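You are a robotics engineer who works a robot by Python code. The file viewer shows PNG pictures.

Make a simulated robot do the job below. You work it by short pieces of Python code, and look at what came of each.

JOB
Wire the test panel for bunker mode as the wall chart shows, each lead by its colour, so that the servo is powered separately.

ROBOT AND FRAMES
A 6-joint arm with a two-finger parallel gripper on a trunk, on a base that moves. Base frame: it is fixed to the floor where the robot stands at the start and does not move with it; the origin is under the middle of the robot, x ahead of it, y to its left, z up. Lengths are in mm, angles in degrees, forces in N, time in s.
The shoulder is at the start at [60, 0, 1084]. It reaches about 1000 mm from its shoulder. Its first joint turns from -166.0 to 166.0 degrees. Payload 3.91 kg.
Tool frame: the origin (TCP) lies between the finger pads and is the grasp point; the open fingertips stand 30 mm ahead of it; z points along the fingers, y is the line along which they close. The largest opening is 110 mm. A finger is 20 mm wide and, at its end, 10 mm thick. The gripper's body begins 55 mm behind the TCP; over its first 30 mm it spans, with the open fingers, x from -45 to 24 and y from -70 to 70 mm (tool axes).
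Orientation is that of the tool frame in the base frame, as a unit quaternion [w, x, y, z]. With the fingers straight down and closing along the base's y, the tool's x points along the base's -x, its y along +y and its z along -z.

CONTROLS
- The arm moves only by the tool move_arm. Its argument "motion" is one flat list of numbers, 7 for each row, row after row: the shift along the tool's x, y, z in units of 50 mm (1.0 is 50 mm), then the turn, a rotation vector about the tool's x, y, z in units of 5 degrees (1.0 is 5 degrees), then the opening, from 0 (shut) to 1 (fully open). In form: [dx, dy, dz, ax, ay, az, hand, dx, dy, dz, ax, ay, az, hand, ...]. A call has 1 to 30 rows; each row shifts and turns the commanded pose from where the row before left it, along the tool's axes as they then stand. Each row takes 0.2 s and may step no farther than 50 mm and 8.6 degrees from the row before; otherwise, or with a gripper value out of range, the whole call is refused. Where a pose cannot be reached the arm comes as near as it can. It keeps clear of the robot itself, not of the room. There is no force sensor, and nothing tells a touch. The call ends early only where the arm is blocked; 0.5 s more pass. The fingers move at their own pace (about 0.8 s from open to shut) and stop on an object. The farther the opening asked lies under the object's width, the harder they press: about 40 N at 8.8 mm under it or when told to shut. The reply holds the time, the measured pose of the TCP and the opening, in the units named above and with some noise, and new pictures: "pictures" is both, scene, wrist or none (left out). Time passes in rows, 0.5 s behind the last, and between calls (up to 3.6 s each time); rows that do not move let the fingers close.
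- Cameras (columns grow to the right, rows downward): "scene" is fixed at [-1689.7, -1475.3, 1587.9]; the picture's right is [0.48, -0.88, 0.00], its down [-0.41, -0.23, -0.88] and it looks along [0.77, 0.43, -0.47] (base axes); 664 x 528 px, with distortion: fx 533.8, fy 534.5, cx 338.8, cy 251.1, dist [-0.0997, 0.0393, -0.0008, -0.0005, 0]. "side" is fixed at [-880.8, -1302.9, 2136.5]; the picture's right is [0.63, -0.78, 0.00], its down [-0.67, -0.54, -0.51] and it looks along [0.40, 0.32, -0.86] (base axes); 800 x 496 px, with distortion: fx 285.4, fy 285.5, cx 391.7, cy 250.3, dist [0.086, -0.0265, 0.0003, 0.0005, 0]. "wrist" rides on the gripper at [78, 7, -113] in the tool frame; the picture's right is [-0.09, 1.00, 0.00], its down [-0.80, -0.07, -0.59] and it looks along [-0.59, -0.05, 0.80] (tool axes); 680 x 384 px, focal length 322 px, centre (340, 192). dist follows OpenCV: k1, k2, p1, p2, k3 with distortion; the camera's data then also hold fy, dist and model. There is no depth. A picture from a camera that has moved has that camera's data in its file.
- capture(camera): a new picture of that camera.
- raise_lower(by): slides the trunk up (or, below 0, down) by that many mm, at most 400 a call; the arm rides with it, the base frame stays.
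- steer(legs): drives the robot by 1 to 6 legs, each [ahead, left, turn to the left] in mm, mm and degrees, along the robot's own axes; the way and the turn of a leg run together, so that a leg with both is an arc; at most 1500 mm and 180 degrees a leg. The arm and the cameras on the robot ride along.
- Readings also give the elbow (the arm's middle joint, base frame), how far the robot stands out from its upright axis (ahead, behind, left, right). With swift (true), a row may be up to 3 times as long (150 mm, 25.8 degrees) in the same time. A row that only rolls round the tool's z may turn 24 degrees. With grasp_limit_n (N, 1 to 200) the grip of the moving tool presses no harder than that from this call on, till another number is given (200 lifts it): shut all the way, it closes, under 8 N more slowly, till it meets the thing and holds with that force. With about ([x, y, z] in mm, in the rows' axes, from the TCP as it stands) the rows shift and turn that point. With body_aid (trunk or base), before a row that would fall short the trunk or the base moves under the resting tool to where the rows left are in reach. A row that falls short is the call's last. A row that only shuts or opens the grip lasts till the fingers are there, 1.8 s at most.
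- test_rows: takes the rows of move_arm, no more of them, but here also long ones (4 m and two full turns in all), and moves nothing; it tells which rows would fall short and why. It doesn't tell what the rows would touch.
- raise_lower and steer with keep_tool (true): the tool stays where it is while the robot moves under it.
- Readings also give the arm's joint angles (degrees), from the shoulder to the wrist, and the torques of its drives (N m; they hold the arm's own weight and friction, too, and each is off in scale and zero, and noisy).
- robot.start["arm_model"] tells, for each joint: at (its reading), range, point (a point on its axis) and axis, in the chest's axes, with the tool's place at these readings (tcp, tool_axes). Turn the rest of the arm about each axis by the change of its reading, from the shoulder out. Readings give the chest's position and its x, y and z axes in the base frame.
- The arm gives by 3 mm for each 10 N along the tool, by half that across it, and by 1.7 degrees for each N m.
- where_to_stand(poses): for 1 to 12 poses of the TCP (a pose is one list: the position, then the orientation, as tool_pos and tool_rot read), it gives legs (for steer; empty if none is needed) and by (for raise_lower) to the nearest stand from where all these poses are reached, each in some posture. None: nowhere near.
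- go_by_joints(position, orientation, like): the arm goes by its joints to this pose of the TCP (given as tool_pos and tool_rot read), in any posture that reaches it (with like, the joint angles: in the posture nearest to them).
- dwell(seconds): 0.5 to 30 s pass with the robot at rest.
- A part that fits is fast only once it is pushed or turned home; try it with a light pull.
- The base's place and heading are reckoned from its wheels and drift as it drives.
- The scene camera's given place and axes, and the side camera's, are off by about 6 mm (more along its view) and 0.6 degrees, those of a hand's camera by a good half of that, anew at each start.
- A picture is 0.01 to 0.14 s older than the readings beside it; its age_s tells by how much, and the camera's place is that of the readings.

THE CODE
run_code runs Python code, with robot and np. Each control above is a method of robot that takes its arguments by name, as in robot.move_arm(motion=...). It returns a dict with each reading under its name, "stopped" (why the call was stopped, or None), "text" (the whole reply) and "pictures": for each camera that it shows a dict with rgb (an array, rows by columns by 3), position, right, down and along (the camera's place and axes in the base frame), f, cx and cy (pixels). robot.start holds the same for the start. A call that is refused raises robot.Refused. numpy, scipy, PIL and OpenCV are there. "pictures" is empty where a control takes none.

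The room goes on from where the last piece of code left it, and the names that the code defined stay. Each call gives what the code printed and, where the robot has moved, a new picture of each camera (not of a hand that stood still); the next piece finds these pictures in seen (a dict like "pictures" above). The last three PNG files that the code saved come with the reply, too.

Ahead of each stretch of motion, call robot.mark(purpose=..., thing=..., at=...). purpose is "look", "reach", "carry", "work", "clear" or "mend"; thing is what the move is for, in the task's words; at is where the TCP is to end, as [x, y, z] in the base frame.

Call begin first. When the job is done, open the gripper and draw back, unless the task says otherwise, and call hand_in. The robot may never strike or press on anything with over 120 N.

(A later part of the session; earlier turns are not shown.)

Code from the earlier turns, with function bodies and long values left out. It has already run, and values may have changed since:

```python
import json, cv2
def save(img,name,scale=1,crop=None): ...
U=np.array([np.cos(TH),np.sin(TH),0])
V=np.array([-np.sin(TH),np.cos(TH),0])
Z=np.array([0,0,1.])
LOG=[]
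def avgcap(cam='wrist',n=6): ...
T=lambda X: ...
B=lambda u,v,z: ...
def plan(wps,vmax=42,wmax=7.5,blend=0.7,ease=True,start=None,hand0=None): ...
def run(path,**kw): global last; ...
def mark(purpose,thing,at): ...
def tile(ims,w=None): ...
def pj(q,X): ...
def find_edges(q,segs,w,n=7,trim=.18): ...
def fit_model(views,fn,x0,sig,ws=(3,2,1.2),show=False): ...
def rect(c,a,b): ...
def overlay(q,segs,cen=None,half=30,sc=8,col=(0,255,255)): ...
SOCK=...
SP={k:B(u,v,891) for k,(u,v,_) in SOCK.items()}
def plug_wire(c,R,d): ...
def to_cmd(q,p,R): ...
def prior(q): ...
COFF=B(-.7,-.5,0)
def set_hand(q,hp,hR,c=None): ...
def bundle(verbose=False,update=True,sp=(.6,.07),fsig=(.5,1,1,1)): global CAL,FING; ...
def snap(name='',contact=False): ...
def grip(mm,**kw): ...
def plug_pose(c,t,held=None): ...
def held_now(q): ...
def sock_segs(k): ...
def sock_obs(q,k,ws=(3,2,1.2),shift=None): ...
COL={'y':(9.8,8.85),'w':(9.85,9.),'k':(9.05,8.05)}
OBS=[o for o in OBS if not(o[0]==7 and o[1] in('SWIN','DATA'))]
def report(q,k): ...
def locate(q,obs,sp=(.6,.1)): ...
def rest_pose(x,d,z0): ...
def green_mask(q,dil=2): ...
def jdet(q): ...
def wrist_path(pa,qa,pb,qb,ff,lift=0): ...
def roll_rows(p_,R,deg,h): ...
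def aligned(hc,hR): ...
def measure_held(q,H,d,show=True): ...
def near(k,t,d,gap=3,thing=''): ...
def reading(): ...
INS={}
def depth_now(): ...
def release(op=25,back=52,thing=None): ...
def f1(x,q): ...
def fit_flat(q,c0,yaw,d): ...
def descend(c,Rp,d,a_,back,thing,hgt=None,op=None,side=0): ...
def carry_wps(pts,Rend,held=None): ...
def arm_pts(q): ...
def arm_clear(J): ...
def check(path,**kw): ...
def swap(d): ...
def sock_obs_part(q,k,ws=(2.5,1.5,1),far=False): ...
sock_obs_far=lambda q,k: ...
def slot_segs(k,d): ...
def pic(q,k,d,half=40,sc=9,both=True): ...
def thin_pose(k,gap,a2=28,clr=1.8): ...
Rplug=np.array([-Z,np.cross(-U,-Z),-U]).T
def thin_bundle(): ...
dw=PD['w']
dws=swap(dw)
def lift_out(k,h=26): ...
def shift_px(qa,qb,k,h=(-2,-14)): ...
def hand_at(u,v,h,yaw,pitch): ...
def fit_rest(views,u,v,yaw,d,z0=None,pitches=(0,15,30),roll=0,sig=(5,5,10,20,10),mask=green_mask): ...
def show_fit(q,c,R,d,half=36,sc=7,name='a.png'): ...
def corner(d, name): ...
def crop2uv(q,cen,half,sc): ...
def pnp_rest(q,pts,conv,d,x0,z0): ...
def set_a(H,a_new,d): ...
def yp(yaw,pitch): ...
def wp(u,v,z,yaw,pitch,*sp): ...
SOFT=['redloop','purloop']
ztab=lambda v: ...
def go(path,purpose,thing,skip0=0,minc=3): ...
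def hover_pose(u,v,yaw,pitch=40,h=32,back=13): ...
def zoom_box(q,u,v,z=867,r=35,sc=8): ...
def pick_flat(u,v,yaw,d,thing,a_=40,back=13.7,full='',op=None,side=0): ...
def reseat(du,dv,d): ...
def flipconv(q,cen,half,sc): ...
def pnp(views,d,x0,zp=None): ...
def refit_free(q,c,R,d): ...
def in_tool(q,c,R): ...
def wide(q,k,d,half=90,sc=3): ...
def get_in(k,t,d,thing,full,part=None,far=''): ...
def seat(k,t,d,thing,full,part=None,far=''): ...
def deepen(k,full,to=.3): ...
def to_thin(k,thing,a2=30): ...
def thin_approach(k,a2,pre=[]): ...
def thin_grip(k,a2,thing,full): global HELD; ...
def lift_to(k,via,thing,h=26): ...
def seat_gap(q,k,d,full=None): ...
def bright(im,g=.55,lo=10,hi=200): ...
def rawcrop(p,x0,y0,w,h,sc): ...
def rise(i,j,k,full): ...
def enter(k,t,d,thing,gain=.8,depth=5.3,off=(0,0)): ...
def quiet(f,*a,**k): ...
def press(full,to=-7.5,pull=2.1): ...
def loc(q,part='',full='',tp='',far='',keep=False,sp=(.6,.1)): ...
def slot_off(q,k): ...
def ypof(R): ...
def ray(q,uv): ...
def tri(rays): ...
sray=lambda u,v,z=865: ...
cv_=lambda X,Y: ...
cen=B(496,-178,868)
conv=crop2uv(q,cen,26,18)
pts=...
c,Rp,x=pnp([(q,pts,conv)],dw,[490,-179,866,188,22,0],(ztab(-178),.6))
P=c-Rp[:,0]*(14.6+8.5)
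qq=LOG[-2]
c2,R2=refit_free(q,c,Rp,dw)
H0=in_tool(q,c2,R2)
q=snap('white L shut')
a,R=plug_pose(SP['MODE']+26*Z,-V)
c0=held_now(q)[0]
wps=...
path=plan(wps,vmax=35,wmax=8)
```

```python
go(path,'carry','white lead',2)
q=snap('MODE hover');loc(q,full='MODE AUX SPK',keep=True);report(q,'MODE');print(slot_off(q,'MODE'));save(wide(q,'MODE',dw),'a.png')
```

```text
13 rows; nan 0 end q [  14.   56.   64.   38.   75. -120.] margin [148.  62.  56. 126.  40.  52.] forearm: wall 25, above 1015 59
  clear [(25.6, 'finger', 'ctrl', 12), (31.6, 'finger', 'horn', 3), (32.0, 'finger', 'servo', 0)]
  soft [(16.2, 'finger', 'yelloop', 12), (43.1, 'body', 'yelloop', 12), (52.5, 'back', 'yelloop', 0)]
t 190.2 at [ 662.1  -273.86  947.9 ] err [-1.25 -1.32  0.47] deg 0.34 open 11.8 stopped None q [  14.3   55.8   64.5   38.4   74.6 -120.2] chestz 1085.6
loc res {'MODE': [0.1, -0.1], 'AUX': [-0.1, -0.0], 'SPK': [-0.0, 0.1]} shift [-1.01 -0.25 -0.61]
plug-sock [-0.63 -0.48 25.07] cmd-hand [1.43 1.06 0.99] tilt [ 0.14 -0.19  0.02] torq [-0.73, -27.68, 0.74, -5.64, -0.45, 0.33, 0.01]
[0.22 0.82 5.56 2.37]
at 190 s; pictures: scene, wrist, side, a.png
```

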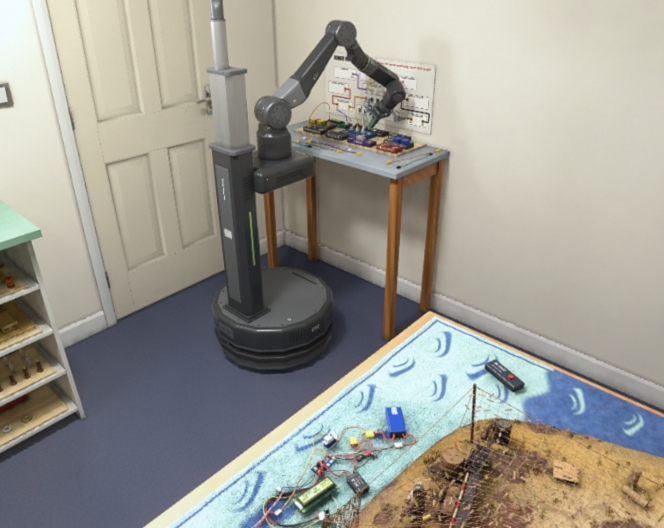

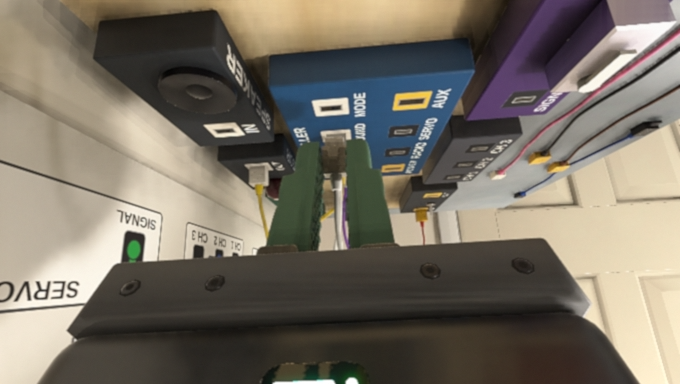

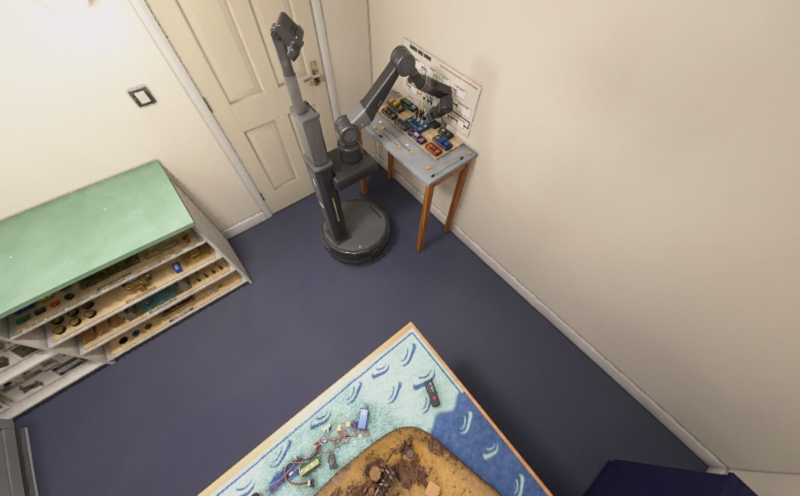

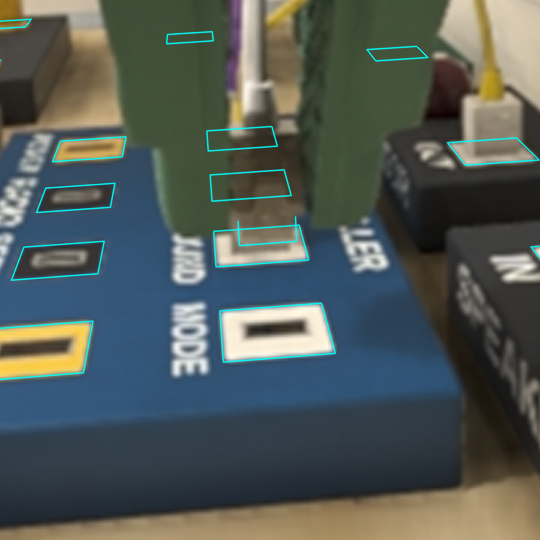

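```python
def near(k,t,d,gap=3,thing='',off=(0,0)):
    q=LOG[-1];a,R=plug_pose(SP[k]+B(*off,0)+(d['l']+gap)*Z,t);pc,Rc=to_cmd(q,a,R)
    pc=pc+.35*(-COFF-(q['cp']-q['hp']))
    path=plan([(pc,Rc,0)],vmax=14,blend=.4);mark('carry',thing,a);run(path);return snap(k+' near')
crop=lambda p:bright(rawcrop(p,300,110,66,76,9),.6,15,215)
def get_in(k,t,d,thing,full,part=None,far='',off=(0,0)):
    p=near(k,t,d,2.4,thing,off);loc(p,full=full,part=k if part is None else part,far=far);report(p,k);p0=p
    e=T(held_now(p)[0]-SP[k])-[*off,0];assert np.abs(e[:2]).max()<2.5
    enter(k,t,d,thing,depth=min(5.3,d['l']-1.),gain=.8,off=off)
    p=snap('entered',True);loc(p,full=full);report(p,k);e=T(held_now(p)[0]-SP[k]);INS['gap']=e[2]
    save(tile([crop(p0),crop(p)]),'a.png')
    if e[2]<d['l']-1.7: return True
    print('NOT SURELY IN');return False
def seat(k,t,d,thing,full,part=None,far='',off=(0,0),**kw):
    if get_in(k,t,d,thing,full,part,far,off): return press(full,**kw)
    return None,None
ok=get_in('MODE',-V,dw,'white lead','AUX SPK SERVO',off=(0.1,.85))
```

```text
t 191.5 at [ 663.58 -272.28  930.2 ] err [-0.34 -0.96 -0.57] deg 0.05 open 11.8 stopped None q [  14.1   57.3   64.4   38.3   73.4 -120.6] chestz 1085.6
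loc res {'MODE': [0.1, -0.3], 'AUX': [0.0, -0.1], 'SPK': [0.0, 0.1], 'SERVO': [-0.3, 0.8]} shift [-0.97  0.2  -0.39]
!!! poor fit
plug-sock [-0.41  1.29  8.27] cmd-hand [1.57 0.39 1.05] tilt [ 0.08  0.04 -0.01] torq [-0.45, -28.06, 0.6, -5.06, -0.54, 0.19, -0.09]
t 192.7 at [ 663.42 -272.01  925.5 ] err [-0.92 -0.33  2.27] deg 0.27 open 11.8 stopped None q [  14.1   58.    64.1   38.6   73.3 -120.9] chestz 1085.7
   plug-sock [0.07 1.52 3.51] cmd 1.0 torq [ -0.53 -25.15  -5.25  -0.73  -0.29  -0.03]
loc res {'AUX': [0.1, -0.1], 'SPK': [-0.0, -0.0], 'SERVO': [-0.2, 0.7]} shift [-0.05 -0.14  0.52]
plug-sock [0.53 1.28 4.08] cmd-hand [ 1.04  0.15 -2.23] tilt [ 0.28 -0.02  0.06] torq [-0.53, -25.15, 0.94, -5.25, -0.73, -0.29, -0.03]
at 193 s; pictures: scene, wrist, side, a.png
```

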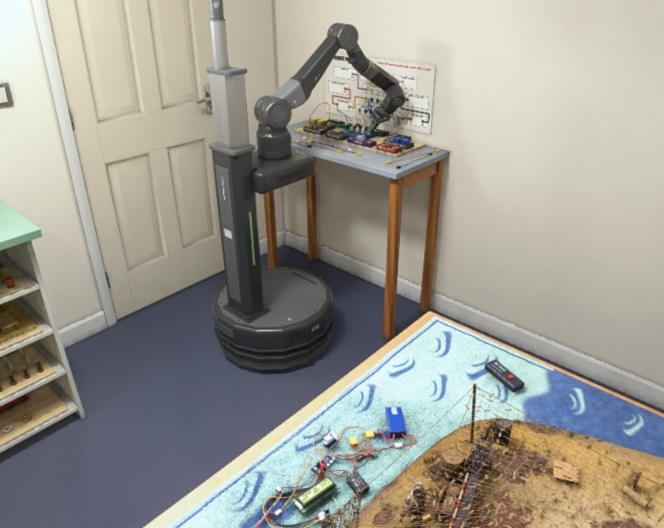

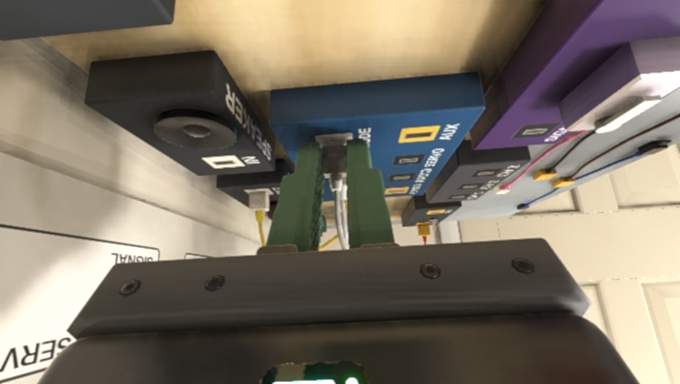

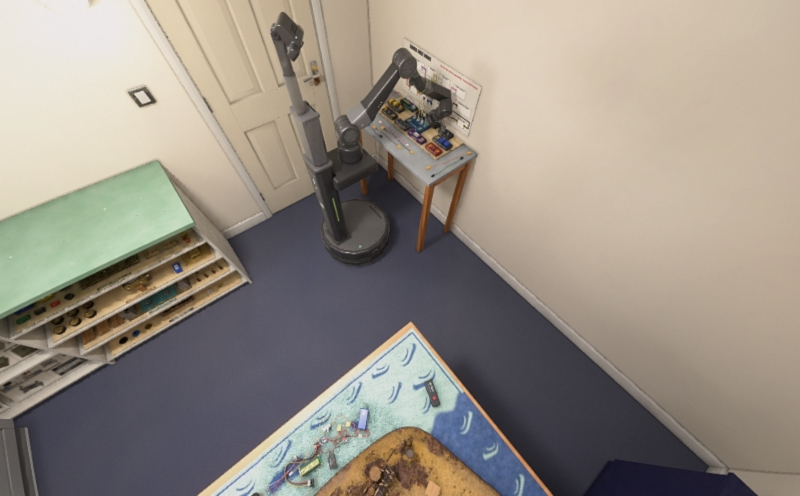

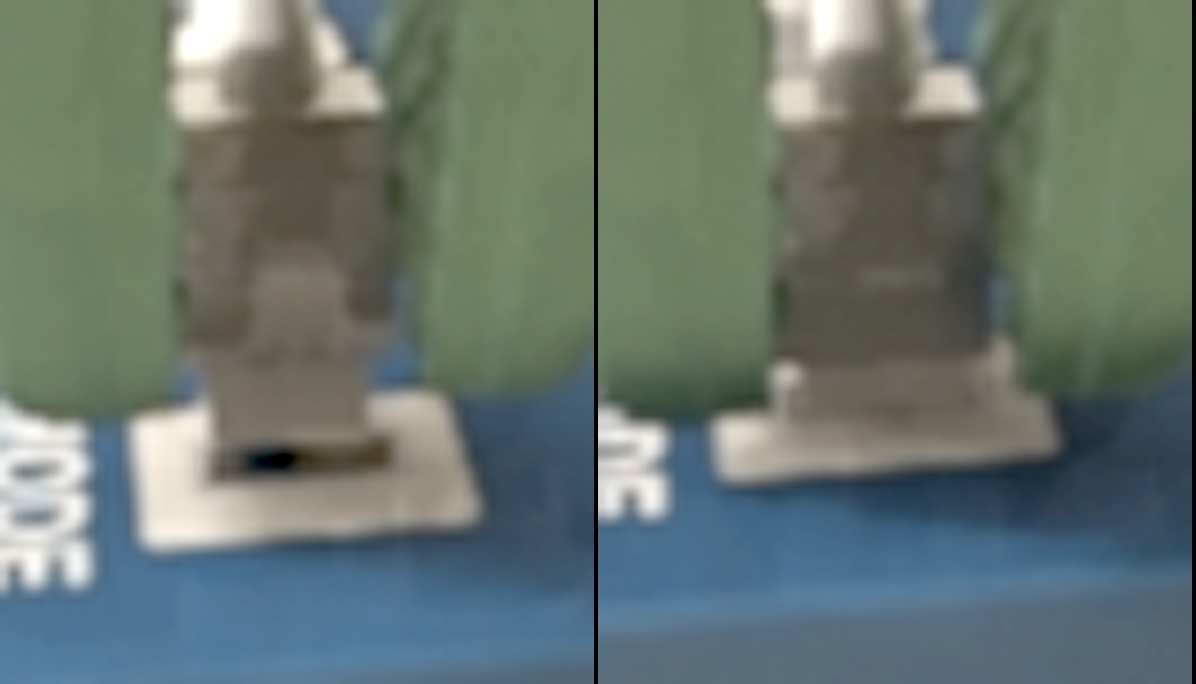

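```python
deepen('MODE','AUX SPK',to=.1)
def scenecrop(name,box,sc):
    p=avgcap(name,10);x0,y0,x1,y1=box;return cv2.resize(p['rgb'][y0:y1,x0:x1],None,fx=sc,fy=sc,interpolation=cv2.INTER_CUBIC)
save(tile([scenecrop('scene',(300,70,420,170),8),scenecrop('side',(370,80,470,180),8)]),'a.png')
```

```text
t 193.2 at [ 663.54 -272.09  925.  ] err [-0.8  -0.41  2.67] deg 0.37 open 11.8 stopped None q [  14.2   58.1   64.    38.6   73.4 -121.1] chestz 1085.6
loc res {'AUX': [-0.0, 0.0], 'SPK': [0.0, -0.0]} shift [-0.57  0.12 -0.31]
plug-sock [0.53 1.06 3.68] cmd-hand [ 1.07  0.39 -2.72] tilt [ 0.32 -0.06  0.06] torq [0.73, -24.57, 0.91, -3.94, -1.32, -0.42, -0.08]
at 193 s; pictures: scene, wrist, side, a.png
```

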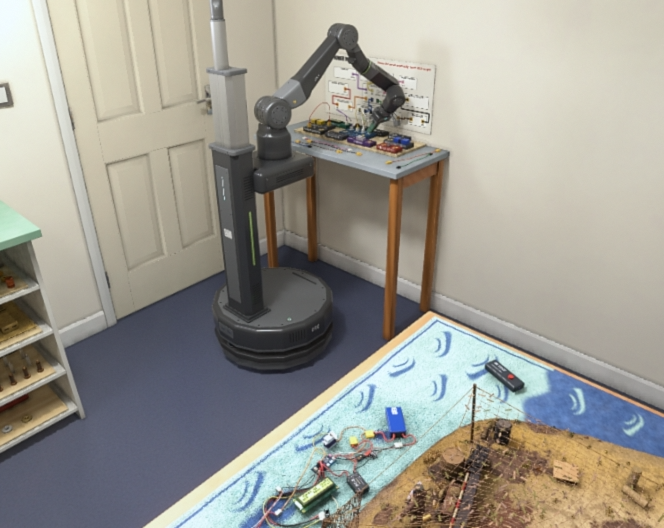

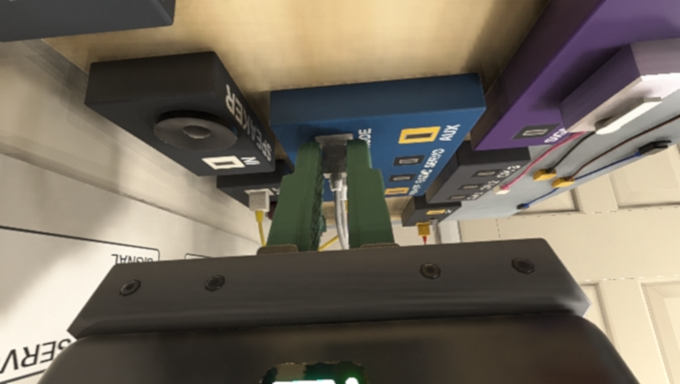

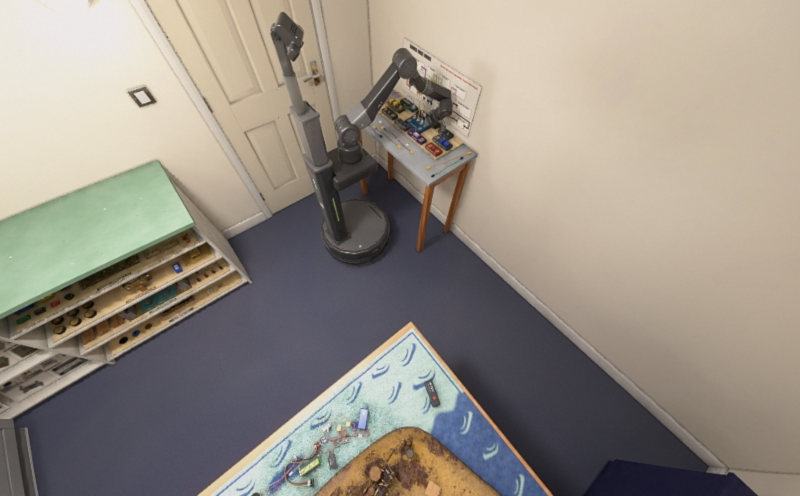

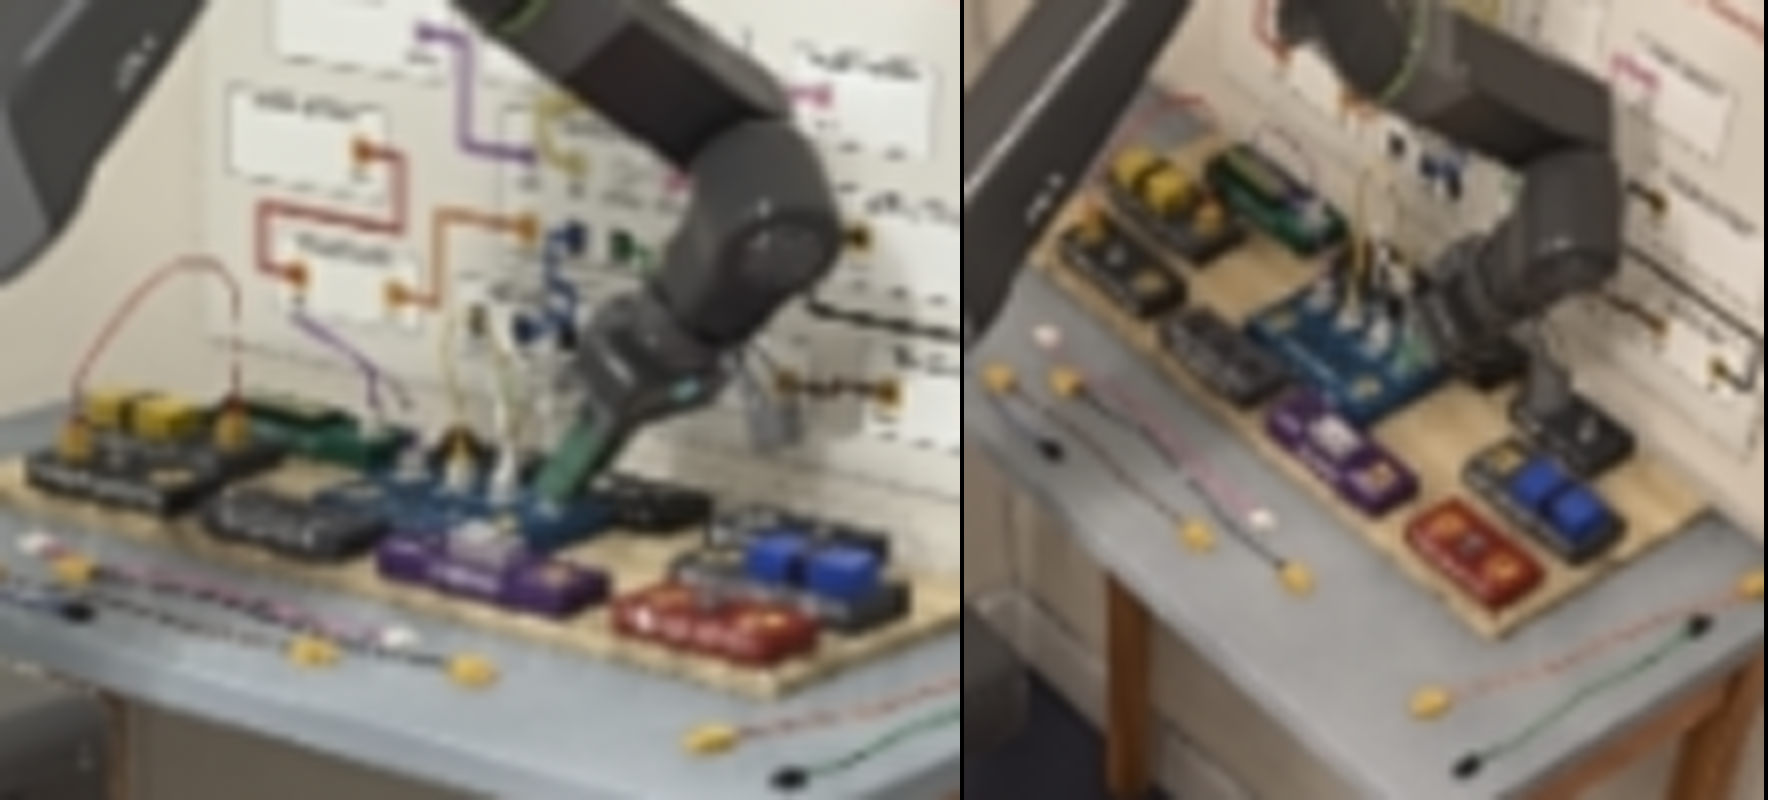

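```python
INS['home']=INS['gap']+.3
w1,Rr=release(op=22,back=48)
path,cF=thin_approach('MODE',24,pre=[(w1,Rr,None,.8)])
go(path,'reach','white lead',1)
q=snap('white thin hover');loc(q,full='AUX SERVO',part='');save(overlay(q,plug_wire(cF,Rplug,dws),cen=cF+6*Z,half=45,sc=8)[::-1,::-1],'a.png')
```

```text
t 194.0 at [ 664.06 -272.58  927.1 ] err [-0.27 -0.9   0.89] deg 0.44 open 21.7 stopped None q [  14.1   57.7   64.4   38.6   72.9 -121.2] chestz 1085.6
16 rows; nan 0 end q [ -3.  42. 100.  -4.  14.   6.] margin [147.  62.  50. 123.  39.  53.] forearm: wall 26, above 1015 56
  clear [(14.9, 'finger', 'ctrl', 15), (33.2, 'finger', 'spk', 0), (34.7, 'finger', 'horn', 9)]
  soft [(0.7, 'finger', 'yelloop', 15), (3.3, 'body', 'yelloop', 15), (32.8, 'back', 'yelloop', 15)]
t 197.8 at [ 623.67 -249.44  938.6 ] err [0.07 0.22 0.27] deg 0.09 open 18.9 stopped None q [-2.5 42.2 99.9 -3.9 13.8  5.9] chestz 1086.0
loc res {'AUX': [0.2, -0.4], 'SERVO': [-0.2, 0.3]} shift [ 2.17  0.38 -0.55]
at 198 s; pictures: scene, wrist, side, a.png
```

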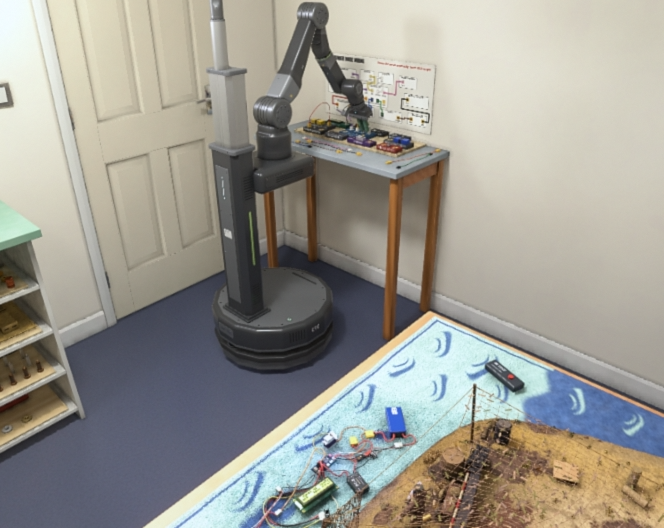

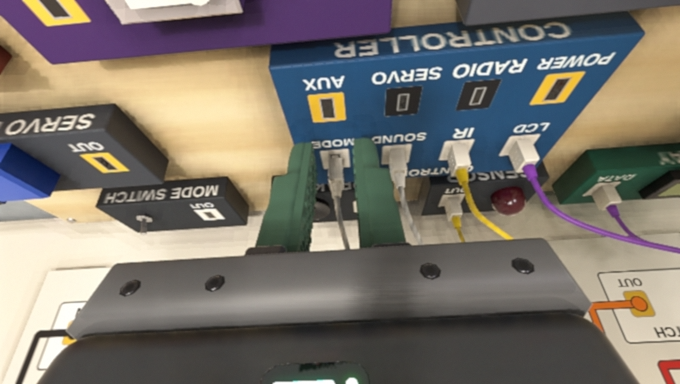

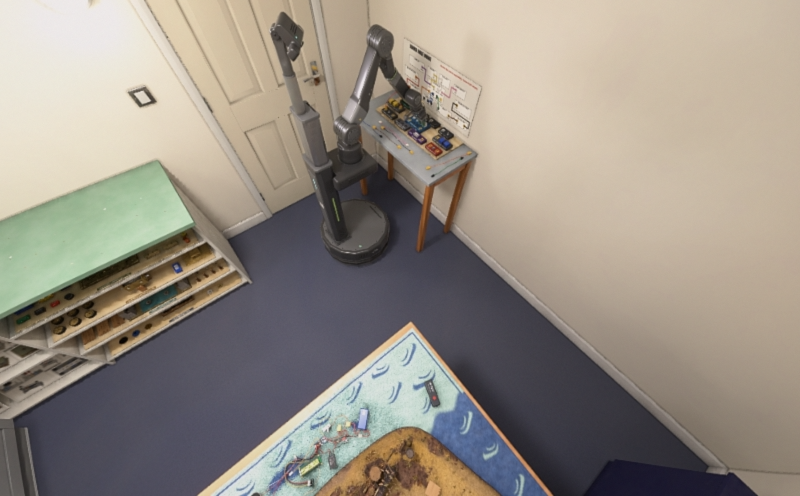

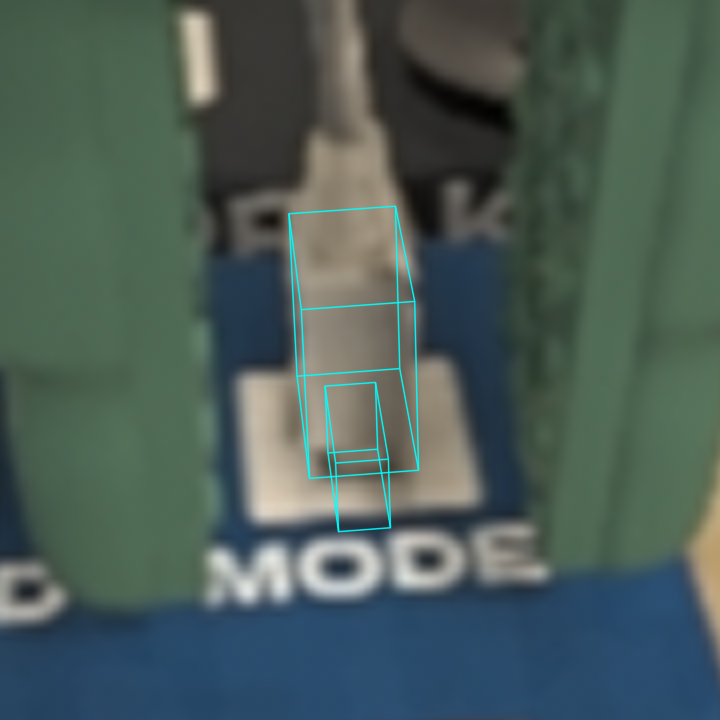

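```python
set_hand(q,*prior(q));loc(q,full='AUX POWER MSW SBAT')
S_=sum([sock_segs(k) for k in ('AUX','POWER','MSW','SBAT','SERVO','RADIO','MODE','SOUND','IR','LCD')],[])
save(tile([overlay(q,plug_wire(cF,Rplug,dws)+S_,cen=cF+6*Z,half=45,sc=8)[::-1,::-1],overlay(q,S_,cen=SP['SERVO'],half=120,sc=3)[::-1,::-1]]),'a.png')
```

```text
loc res {'AUX': [0.2, -1.3], 'POWER': [-0.1, 0.2], 'MSW': [0.7, -0.2], 'SBAT': [-0.3, 0.3]} shift [ 0.63  0.3  -1.11]
!!! poor fit
at 198 s; pictures: a.png
```

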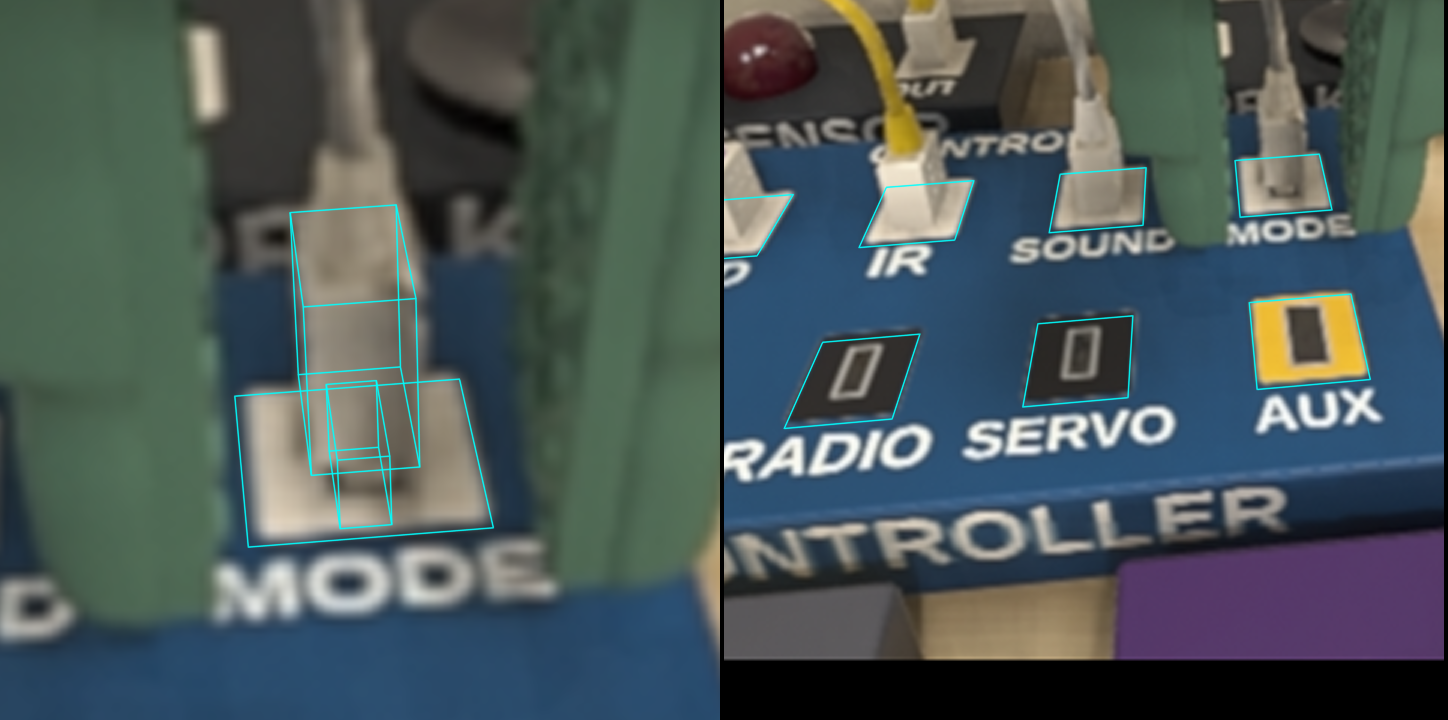

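```python
for k in 'AUX POWER MSW SBAT SERVO RADIO'.split():
    for ws in((4.5,3,1.5),(2.5,1.5,1),(1.5,1)):
        uv,x,e=sock_obs(q,k,ws);print(k,ws,uv.round(1),(x-[*T(SP[k])[:2],0,0]).round(2),'%.2f'%e)
```

```text
AUX (4.5, 3, 1.5) [327.1 107.8] [ 0.88 -0.19  9.74  8.7 ] 0.08
AUX (2.5, 1.5, 1) [327.1 107.8] [ 0.88 -0.19  9.74  8.7 ] 0.08
AUX (1.5, 1) [327.1 107.8] [ 0.88 -0.19  9.74  8.7 ] 0.08
POWER (4.5, 3, 1.5) [557.2  86.1] [-0.12 -0.01 11.26  8.75] 0.07
POWER (2.5, 1.5, 1) [557.2  86.1] [-0.12 -0.01 11.26  8.75] 0.07
POWER (1.5, 1) [555.5  88.6] [ 1.44 -0.02  9.72  8.75] 0.03
MSW (4.5, 3, 1.5) [209.5 214.3] [ 0.3  -0.71  9.89  8.91] 0.05
MSW (2.5, 1.5, 1) [209.5 214.3] [ 0.3  -0.71  9.89  8.91] 0.05
MSW (1.5, 1) [209.5 214.3] [ 0.3  -0.71  9.89  8.91] 0.05
SBAT (4.5, 3, 1.5) [104.9 162.6] [-0.23  0.35  9.77  8.79] 0.01
SBAT (2.5, 1.5, 1) [104.9 162.6] [-0.23  0.35  9.77  8.79] 0.01
SBAT (1.5, 1) [104.9 162.6] [-0.23  0.35  9.77  8.79] 0.01
SERVO (4.5, 3, 1.5) [402.7  96.6] [-2.15 -0.13  9.36  8.17] 0.14
SERVO (2.5, 1.5, 1) [402.1 101.4] [ 1.03 -0.13  9.12  8.15] 0.21
SERVO (1.5, 1) [402.1 101.4] [ 1.03 -0.13  9.12  8.15] 0.20
RADIO (4.5, 3, 1.5) [478.7  90.4] [-1.77  0.02  9.32  8.13] 0.08
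RADIO (2.5, 1.5, 1) [477.7  93. ] [-0.12  0.    7.67  8.14] 0.06
RADIO (1.5, 1) [476.8  95.2] [ 1.27 -0.    9.06  8.14] 0.05
at 198 s; pictures: none, as the robot has not moved
```

```python
def sock_obs2(q,k):
    z=SP[k][2];a,b=COL[SOCK[k][2]];c0=T(SP[k])[:2];best=None
    for du,dv,ws in((0,0,(1.5,1)),(0,0,(2.5,1.5,1)),(0,0,(4,2.5,1.2)),(1.3,0,(1.5,1)),(-1.3,0,(1.5,1)),(0,1.5,(1.5,1)),(0,-1.5,(1.5,1))):
        x,e=fit_model([q],lambda x,q:rect(B(x[0],x[1],z),x[2]*U,x[3]*V),[c0[0]+du,c0[1]+dv,a,b],[10,10,.4,.6],ws)
        E=find_edges(q,rect(B(x[0],x[1],z),x[2]*U,x[3]*V),1);st=np.mean([k_[4] for k_ in E])*len(E) if E else 0
        s=abs(x[2]-a)+.6*abs(x[3]-b)+3*e+.08*np.linalg.norm(x[:2]-c0)-1.0*np.log(st+1)
        if best is None or s<best[0]: best=(s,x,e)
    return pj(q,B(best[1][0],best[1][1],z))[0],best[1],best[2]
def loc(q,part='',full='',tp='',far='',keep=False,sp=(.7,.1)):
    for it in range(2):
        obs=[(k,sock_obs2(q,k)[0]) for k in full.split()]
        if it or not obs: obs+=[(k,sock_obs_part(q,k)[0]) for k in part.split()]+[(k,sock_obs_far(q,k)[0]) for k in far.split()]
        r=locate(q,obs,sp)
    print('loc res',dict(zip([k for k,_ in obs],r.reshape(-1,2).round(1).tolist())),'shift',T(q['hp']-prior(q)[0]))
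    if np.abs(r).max()>.7: print('!!! poor fit')
    if keep:
        i=[j for j,a in enumerate(LOG) if a is q][0];OBS[:]=[o for o in OBS if o[0]!=i]+[(i,k,uv) for k,uv in obs]
    return obs
set_hand(q,*prior(q));loc(q,full='AUX POWER MSW SBAT SERVO RADIO',keep=True)
bundle(True)
save(tile([overlay(q,plug_wire(cF,Rplug,dws)+S_,cen=cF+6*Z,half=45,sc=8)[::-1,::-1],overlay(q,S_,cen=SP['SERVO'],half=120,sc=3)[::-1,::-1]]),'a.png')
```

```text
loc res {'AUX': [0.2, -0.1], 'POWER': [-0.0, 0.1], 'MSW': [0.2, -0.2], 'SBAT': [-0.3, 0.2], 'SERVO': [0.1, -0.0], 'RADIO': [-0.1, -0.0]} shift [-0.25  0.46 -1.05]
cal [ 4.85  1.92  0.04 -0.26 -0.06 -0.33] +- [0.27 0.17 0.32 0.04 0.04 0.05] finger [-0.01  9.48 29.76  0.96] rms px 0.06 sock z 891.77 bad []
0 [ 0.21  0.37 -0.07] [-0.01  0.03 -0.04]
16 [-0.33  0.21  0.15] [ 0.   -0.01 -0.02]
2 [-0.48 -0.3   0.15] [-0.04  0.02  0.04]
23 [ 0.36 -0.3   0.57] [0.   0.01 0.04]
28 [ 0.62 -0.4   0.61] [ 0.01 -0.02  0.06]
3 [-0.22 -0.42  0.04] [-0.02  0.02  0.01]
31 [ 0.79  0.06 -0.38] [ 0.02 -0.02 -0.  ]
4 [-0.17  0.93 -0.01] [ 0.    0.02 -0.03]
45 [ 0.34 -0.74 -0.57] [ 0.    0.01 -0.01]
49 [0.13 0.03 0.09] [-0.01 -0.    0.01]
5 [0.04 0.63 0.63] [ 0.01 -0.29 -0.06]
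52 [-0.88 -0.37  0.05] [-0.01 -0.05  0.  ]
6 [ 0.36 -0.12  0.19] [-0.02  0.02  0.02]
61 [-0.58  0.11 -0.22] [ 0.01  0.02 -0.02]
69 [ 0.02  0.39 -0.17] [-0.01  0.04  0.05]
7 [0.14 0.03 0.11] [ 0.01 -0.03 -0.02]
77 [0.09 0.39 0.16] [ 0.   -0.01  0.01]
8 [-0.45 -0.36  0.5 ] [-0.01  0.02  0.01]
80 [-0.34 -0.49 -0.02] [-0.02 -0.01  0.02]
92 [ 0.13  0.6  -0.48] [ 0.02 -0.    0.01]
95 [-0.75 -0.31 -0.3 ] [-0.   -0.02  0.01]
99 [ 0.2   0.16 -0.98] [ 0.01 -0.01 -0.03]
W0 [ 1.02  0.1  -0.99] [-0.11 -0.01 -0.21]
{'AUX': [619.0, -250.5, 891.9], 'BAT': [648.3, -3.7, 891.8], 'CH1': [555.5, -101.9, 891.8], 'CH2': [555.7, -138.0, 891.8], 'CH3': [555.7, -173.9, 891.8], 'DATA': [727.5, -53.4, 891.7], 'IR': [662.9, -177.6, 891.8], 'LCD': [662.8, -140.4, 891.7], 'MODE': [663.0, -250.3, 891.8], 'MSW': [725.9, -356.7, 891.9], 'POWER': [618.7, -140.7, 891.8], 'RADIO': [618.8, -177.7, 891.8], 'RIN': [562.6, -479.5, 891.8], 'ROUT': [562.6, -415.4, 891.7], 'SBAT': [649.5, -387.2, 891.7], 'SENS': [729.9, -165.2, 891.7], 'SERVO': [618.9, -213.6, 891.8], 'SIG': [556.0, -243.9, 891.8], 'SOUND': [662.9, -213.5, 891.8], 'SPK': [730.0, -233.2, 891.7], 'SPOW': [556.3, -339.6, 891.9], 'SWIN': [561.2, 50.1, 891.7], 'SWOUT': [561.4, -32.0, 891.8], 'blk': [446.4, -63.3, 867.2], 'brn': [404.8, -24.8, 867.6], 'pink': [469.9, -6.1, 867.4], 'pur': [411.2, 195.8, 868.6], 'red': [433.1, 148.9, 868.6]}
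at 198 s; pictures: a.png
```

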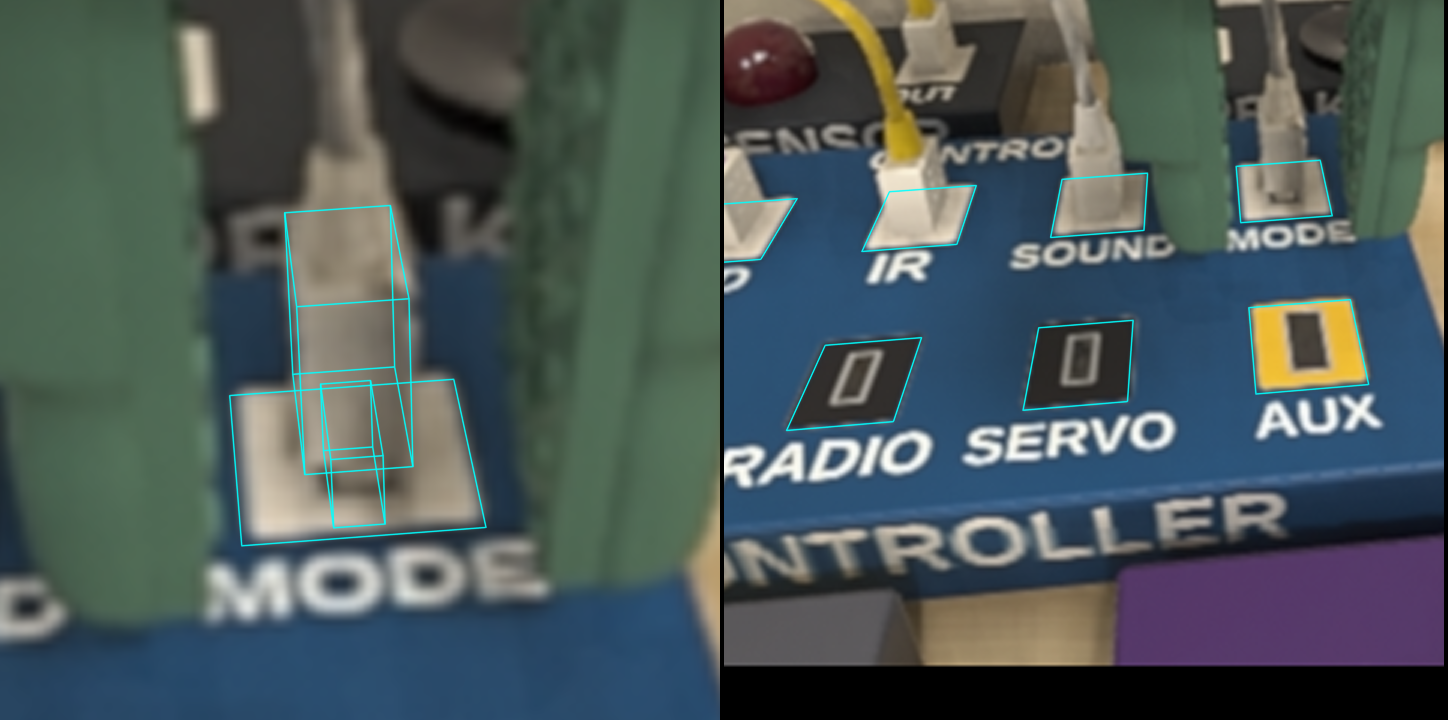

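```python
im=thin_grip('MODE',24,'white lead','AUX MSW SBAT SERVO POWER');save(im,'a.png')
```

```text
t 199.2 at [ 653.2  -250.16  929.4 ] err [-0.11  0.76 -0.35] deg 0.23 open 17.7 stopped None q [-2.2 45.4 94.5 -2.8 16.2  4.6] chestz 1086.0
loc res {'AUX': [-0.0, 0.0], 'MSW': [0.1, -0.1], 'SBAT': [-0.0, 0.0], 'SERVO': [0.0, -0.1], 'POWER': [-0.0, 0.0]} shift [-0.08  0.62 -0.73]
in tool [ 3.77 -0.48 34.53]
t 200.3 at [ 653.12 -250.28  929.5 ] err [-0.19  0.64 -0.25] deg 0.25 open 6.8 stopped None q [-2.3 45.4 94.9 -3.8 15.5  5.4] chestz 1086.0
loc res {'AUX': [-0.0, 0.0], 'MSW': [0.1, 0.0], 'SBAT': [-0.1, 0.0], 'SERVO': [0.1, -0.6], 'POWER': [-0.1, 0.1]} shift [-0.32  0.55 -0.51]
[ 3.9  -0.1  34.61] clear 1.717407233435535
at 200 s; pictures: scene, wrist, side, a.png
```

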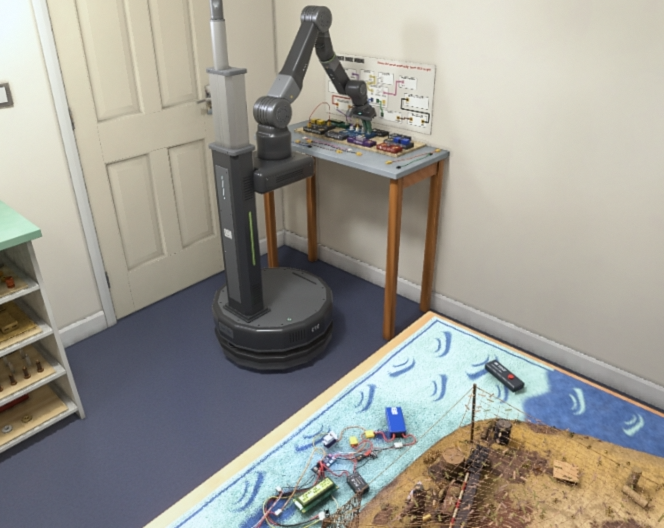

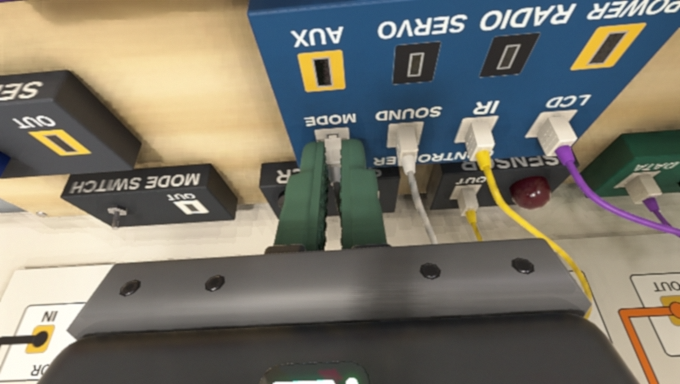

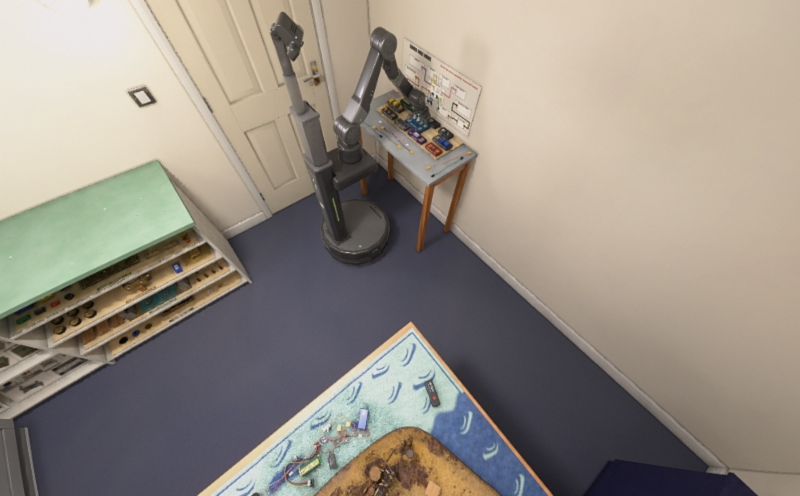

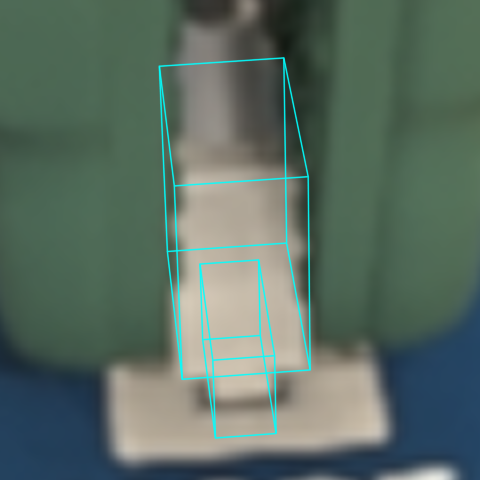

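```python
q=lift_to('SPK',[B(695,-245,932)],'white lead')
loc(q,full='SPK MODE MSW AUX',keep=True);report(q,'SPK');print(slot_off(q,'SPK'),slot_off(q,'MODE'))
save(tile([wide(q,'SPK',dws,60,6),crop(q)]),'a.png')
```

```text
6 rows; nan 0 end q [-4. 49. 82. -3. 25.  6.] margin [160.  69.  59. 161.  89. 166.] forearm: wall 88, above 1015 68
  clear [(22.4, 'finger', 'spk', 5), (25.8, 'finger', 'ctrl', 0), (31.5, 'finger', 'wall', 5)]
  soft [(-8.3, 'finger', 'yelloop', 2), (-7.9, 'body', 'yelloop', 4), (6.3, 'back', 'yelloop', 5)]
t 202.5 at [ 719.28 -233.66  950.8 ] err [-0.85 -1.07 -0.12] deg 0.23 open 6.8 stopped None q [-3.7 48.3 82.3 -3.7 25.2  6.4] chestz 1086.0
loc res {'SPK': [-0.0, -0.2], 'MODE': [-2.1, 0.5], 'MSW': [-0.0, 0.0], 'AUX': [0.2, -0.1]} shift [-0.08 -0.16  0.89]
!!! poor fit
plug-sock [-0.22 -0.5  26.54] cmd-hand [ 0.92  0.89 -0.54] tilt [-0.16 -0.01 -0.07] torq [-1.27, -24.91, 0.25, -5.14, -1.22, -0.72, -0.06]
[0.6  0.5  5.47 2.53] [ 0.   -0.5   5.35  2.25]
at 202 s; pictures: scene, wrist, side, a.png
```

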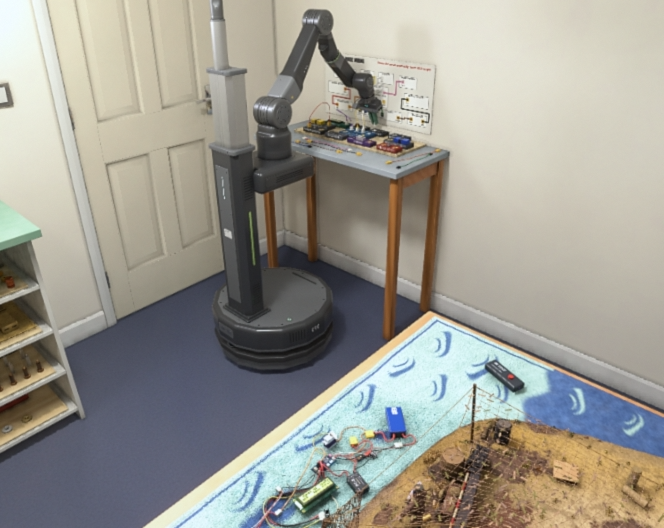

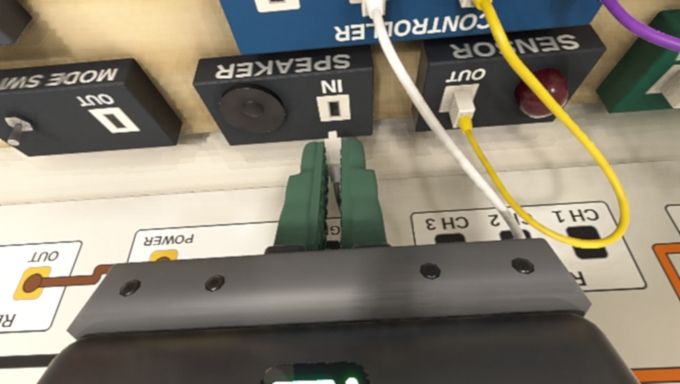

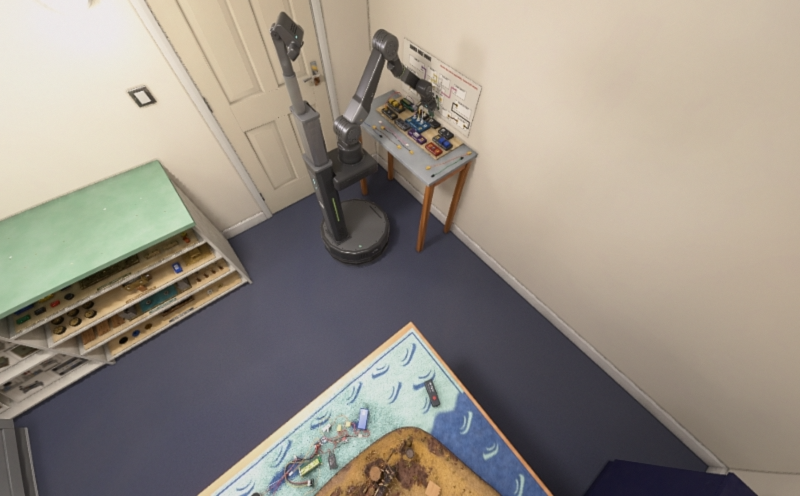

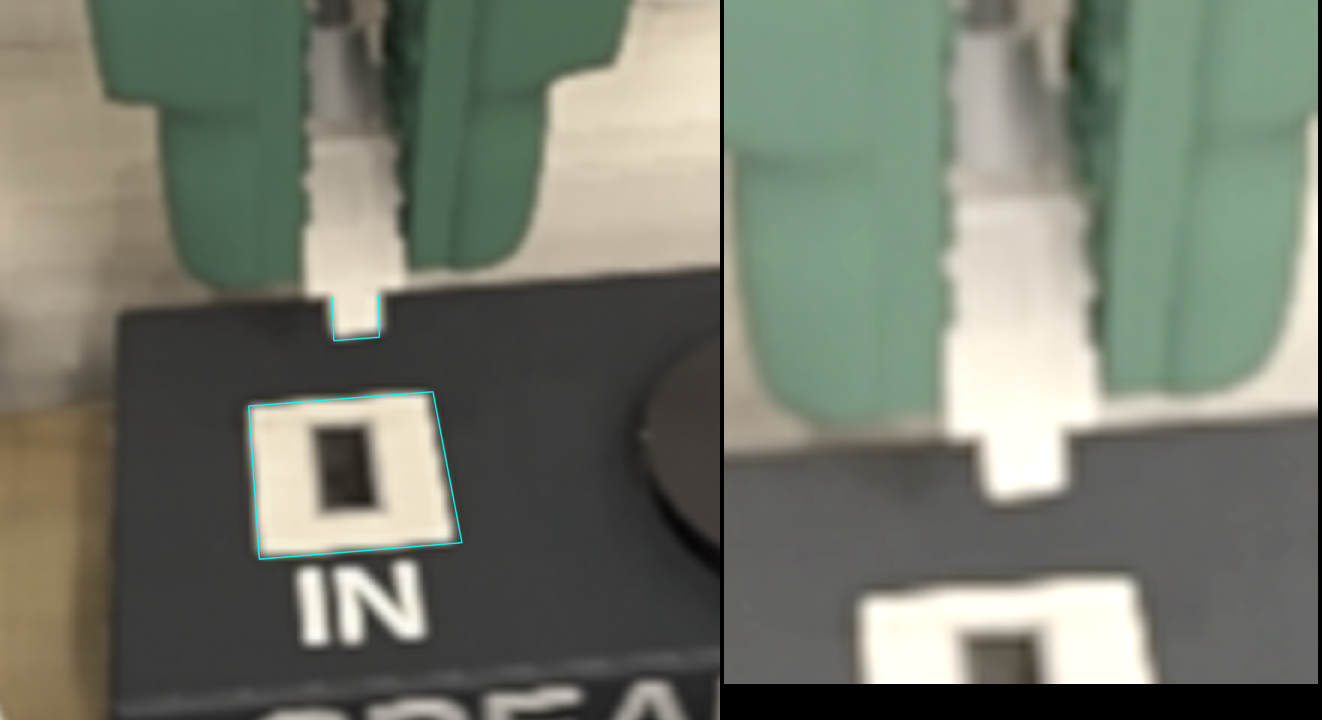

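```python
set_hand(q,*prior(q));loc(q,full='SPK MSW',keep=True);report(q,'SPK');print(slot_off(q,'SPK'),slot_off(q,'MSW'))
r=seat('SPK',-U,dws,'white lead','MSW MODE',off=(0.1,.45))
```

```text
loc res {'SPK': [0.0, 0.0], 'MSW': [-0.0, -0.0]} shift [-0.34 -0.23  1.  ]
plug-sock [-0.48 -0.51 26.66] cmd-hand [ 1.19  0.96 -0.66] tilt [-0.12 -0.01  0.07] torq [-1.27, -24.91, 0.25, -5.14, -1.22, -0.72, -0.06]
[0.45 0.5  5.47 2.53] [ 0.46 -0.28  5.58  2.52]
t 203.3 at [ 719.63 -234.29  932.8 ] err [-0.92 -2.45 -0.39] deg 0.37 open 6.8 stopped None q [-3.9 50.2 82.6 -4.4 22.9  7.3] chestz 1086.0
loc res {'MSW': [-0.1, 0.0], 'MODE': [0.1, 0.1], 'SPK': [-0.0, -0.1]} shift [0.62 0.47 0.32]
plug-sock [0.27 0.28 8.05] cmd-hand [0.83 0.9  0.22] tilt [-0.24  0.02  0.05] torq [-0.9, -25.43, 0.86, -5.42, -0.97, -0.62, -0.07]
t 204.6 at [ 718.56 -232.79  927.6 ] err [-1.84 -1.1   1.28] deg 0.48 open 6.8 stopped None q [-3.9 50.8 82.8 -4.8 22.1  7.7] chestz 1086.1
   plug-sock [0.16 0.82 3.69] cmd 1.0 torq [ -2.7  -20.99  -3.58  -0.75  -0.09   0.  ]
loc res {'MSW': [-0.1, -0.1], 'MODE': [0.0, 0.1]} shift [ 0.33 -0.15  0.27]
plug-sock [-0.02  0.21  3.66] cmd-hand [ 1.14  1.04 -2.22] tilt [-0.35 -0.25  0.03] torq [-2.7, -20.99, 0.79, -3.58, -0.75, -0.09, 0.0]
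t 205.6 at [ 718.58 -231.56  925.8 ] err [-1.82  0.14  7.98] deg 0.45 open 6.8 stopped None q [-3.8 51.2 82.7 -4.1 21.7  7. ] chestz 1085.3
plug-sock [-0.1   0.16  0.43] cmd-hand [ 1.33  1.26 -7.45] tilt [-0.06 -0.43  0.07] torq [-2.08, -15.48, 0.77, -1.23, -0.37, 0.25, -0.04]
t 206.5 at [ 719.02 -231.66  926.1 ] err [-1.39  0.04 -2.07] deg 0.18 open 6.8 stopped None q [-3.8 50.9 82.5 -3.7 22.6  6.6] chestz 1084.4
plug-sock [-0.1   0.15  0.61] cmd-hand [0.96 1.31 2.6 ] tilt [0.02 0.2  0.06] torq [-2.32, -28.6, 0.37, -6.74, -1.26, -1.13, -0.01]
rose by 0.18 hm 0.7
at 207 s; pictures: scene, wrist, side, a.png
```

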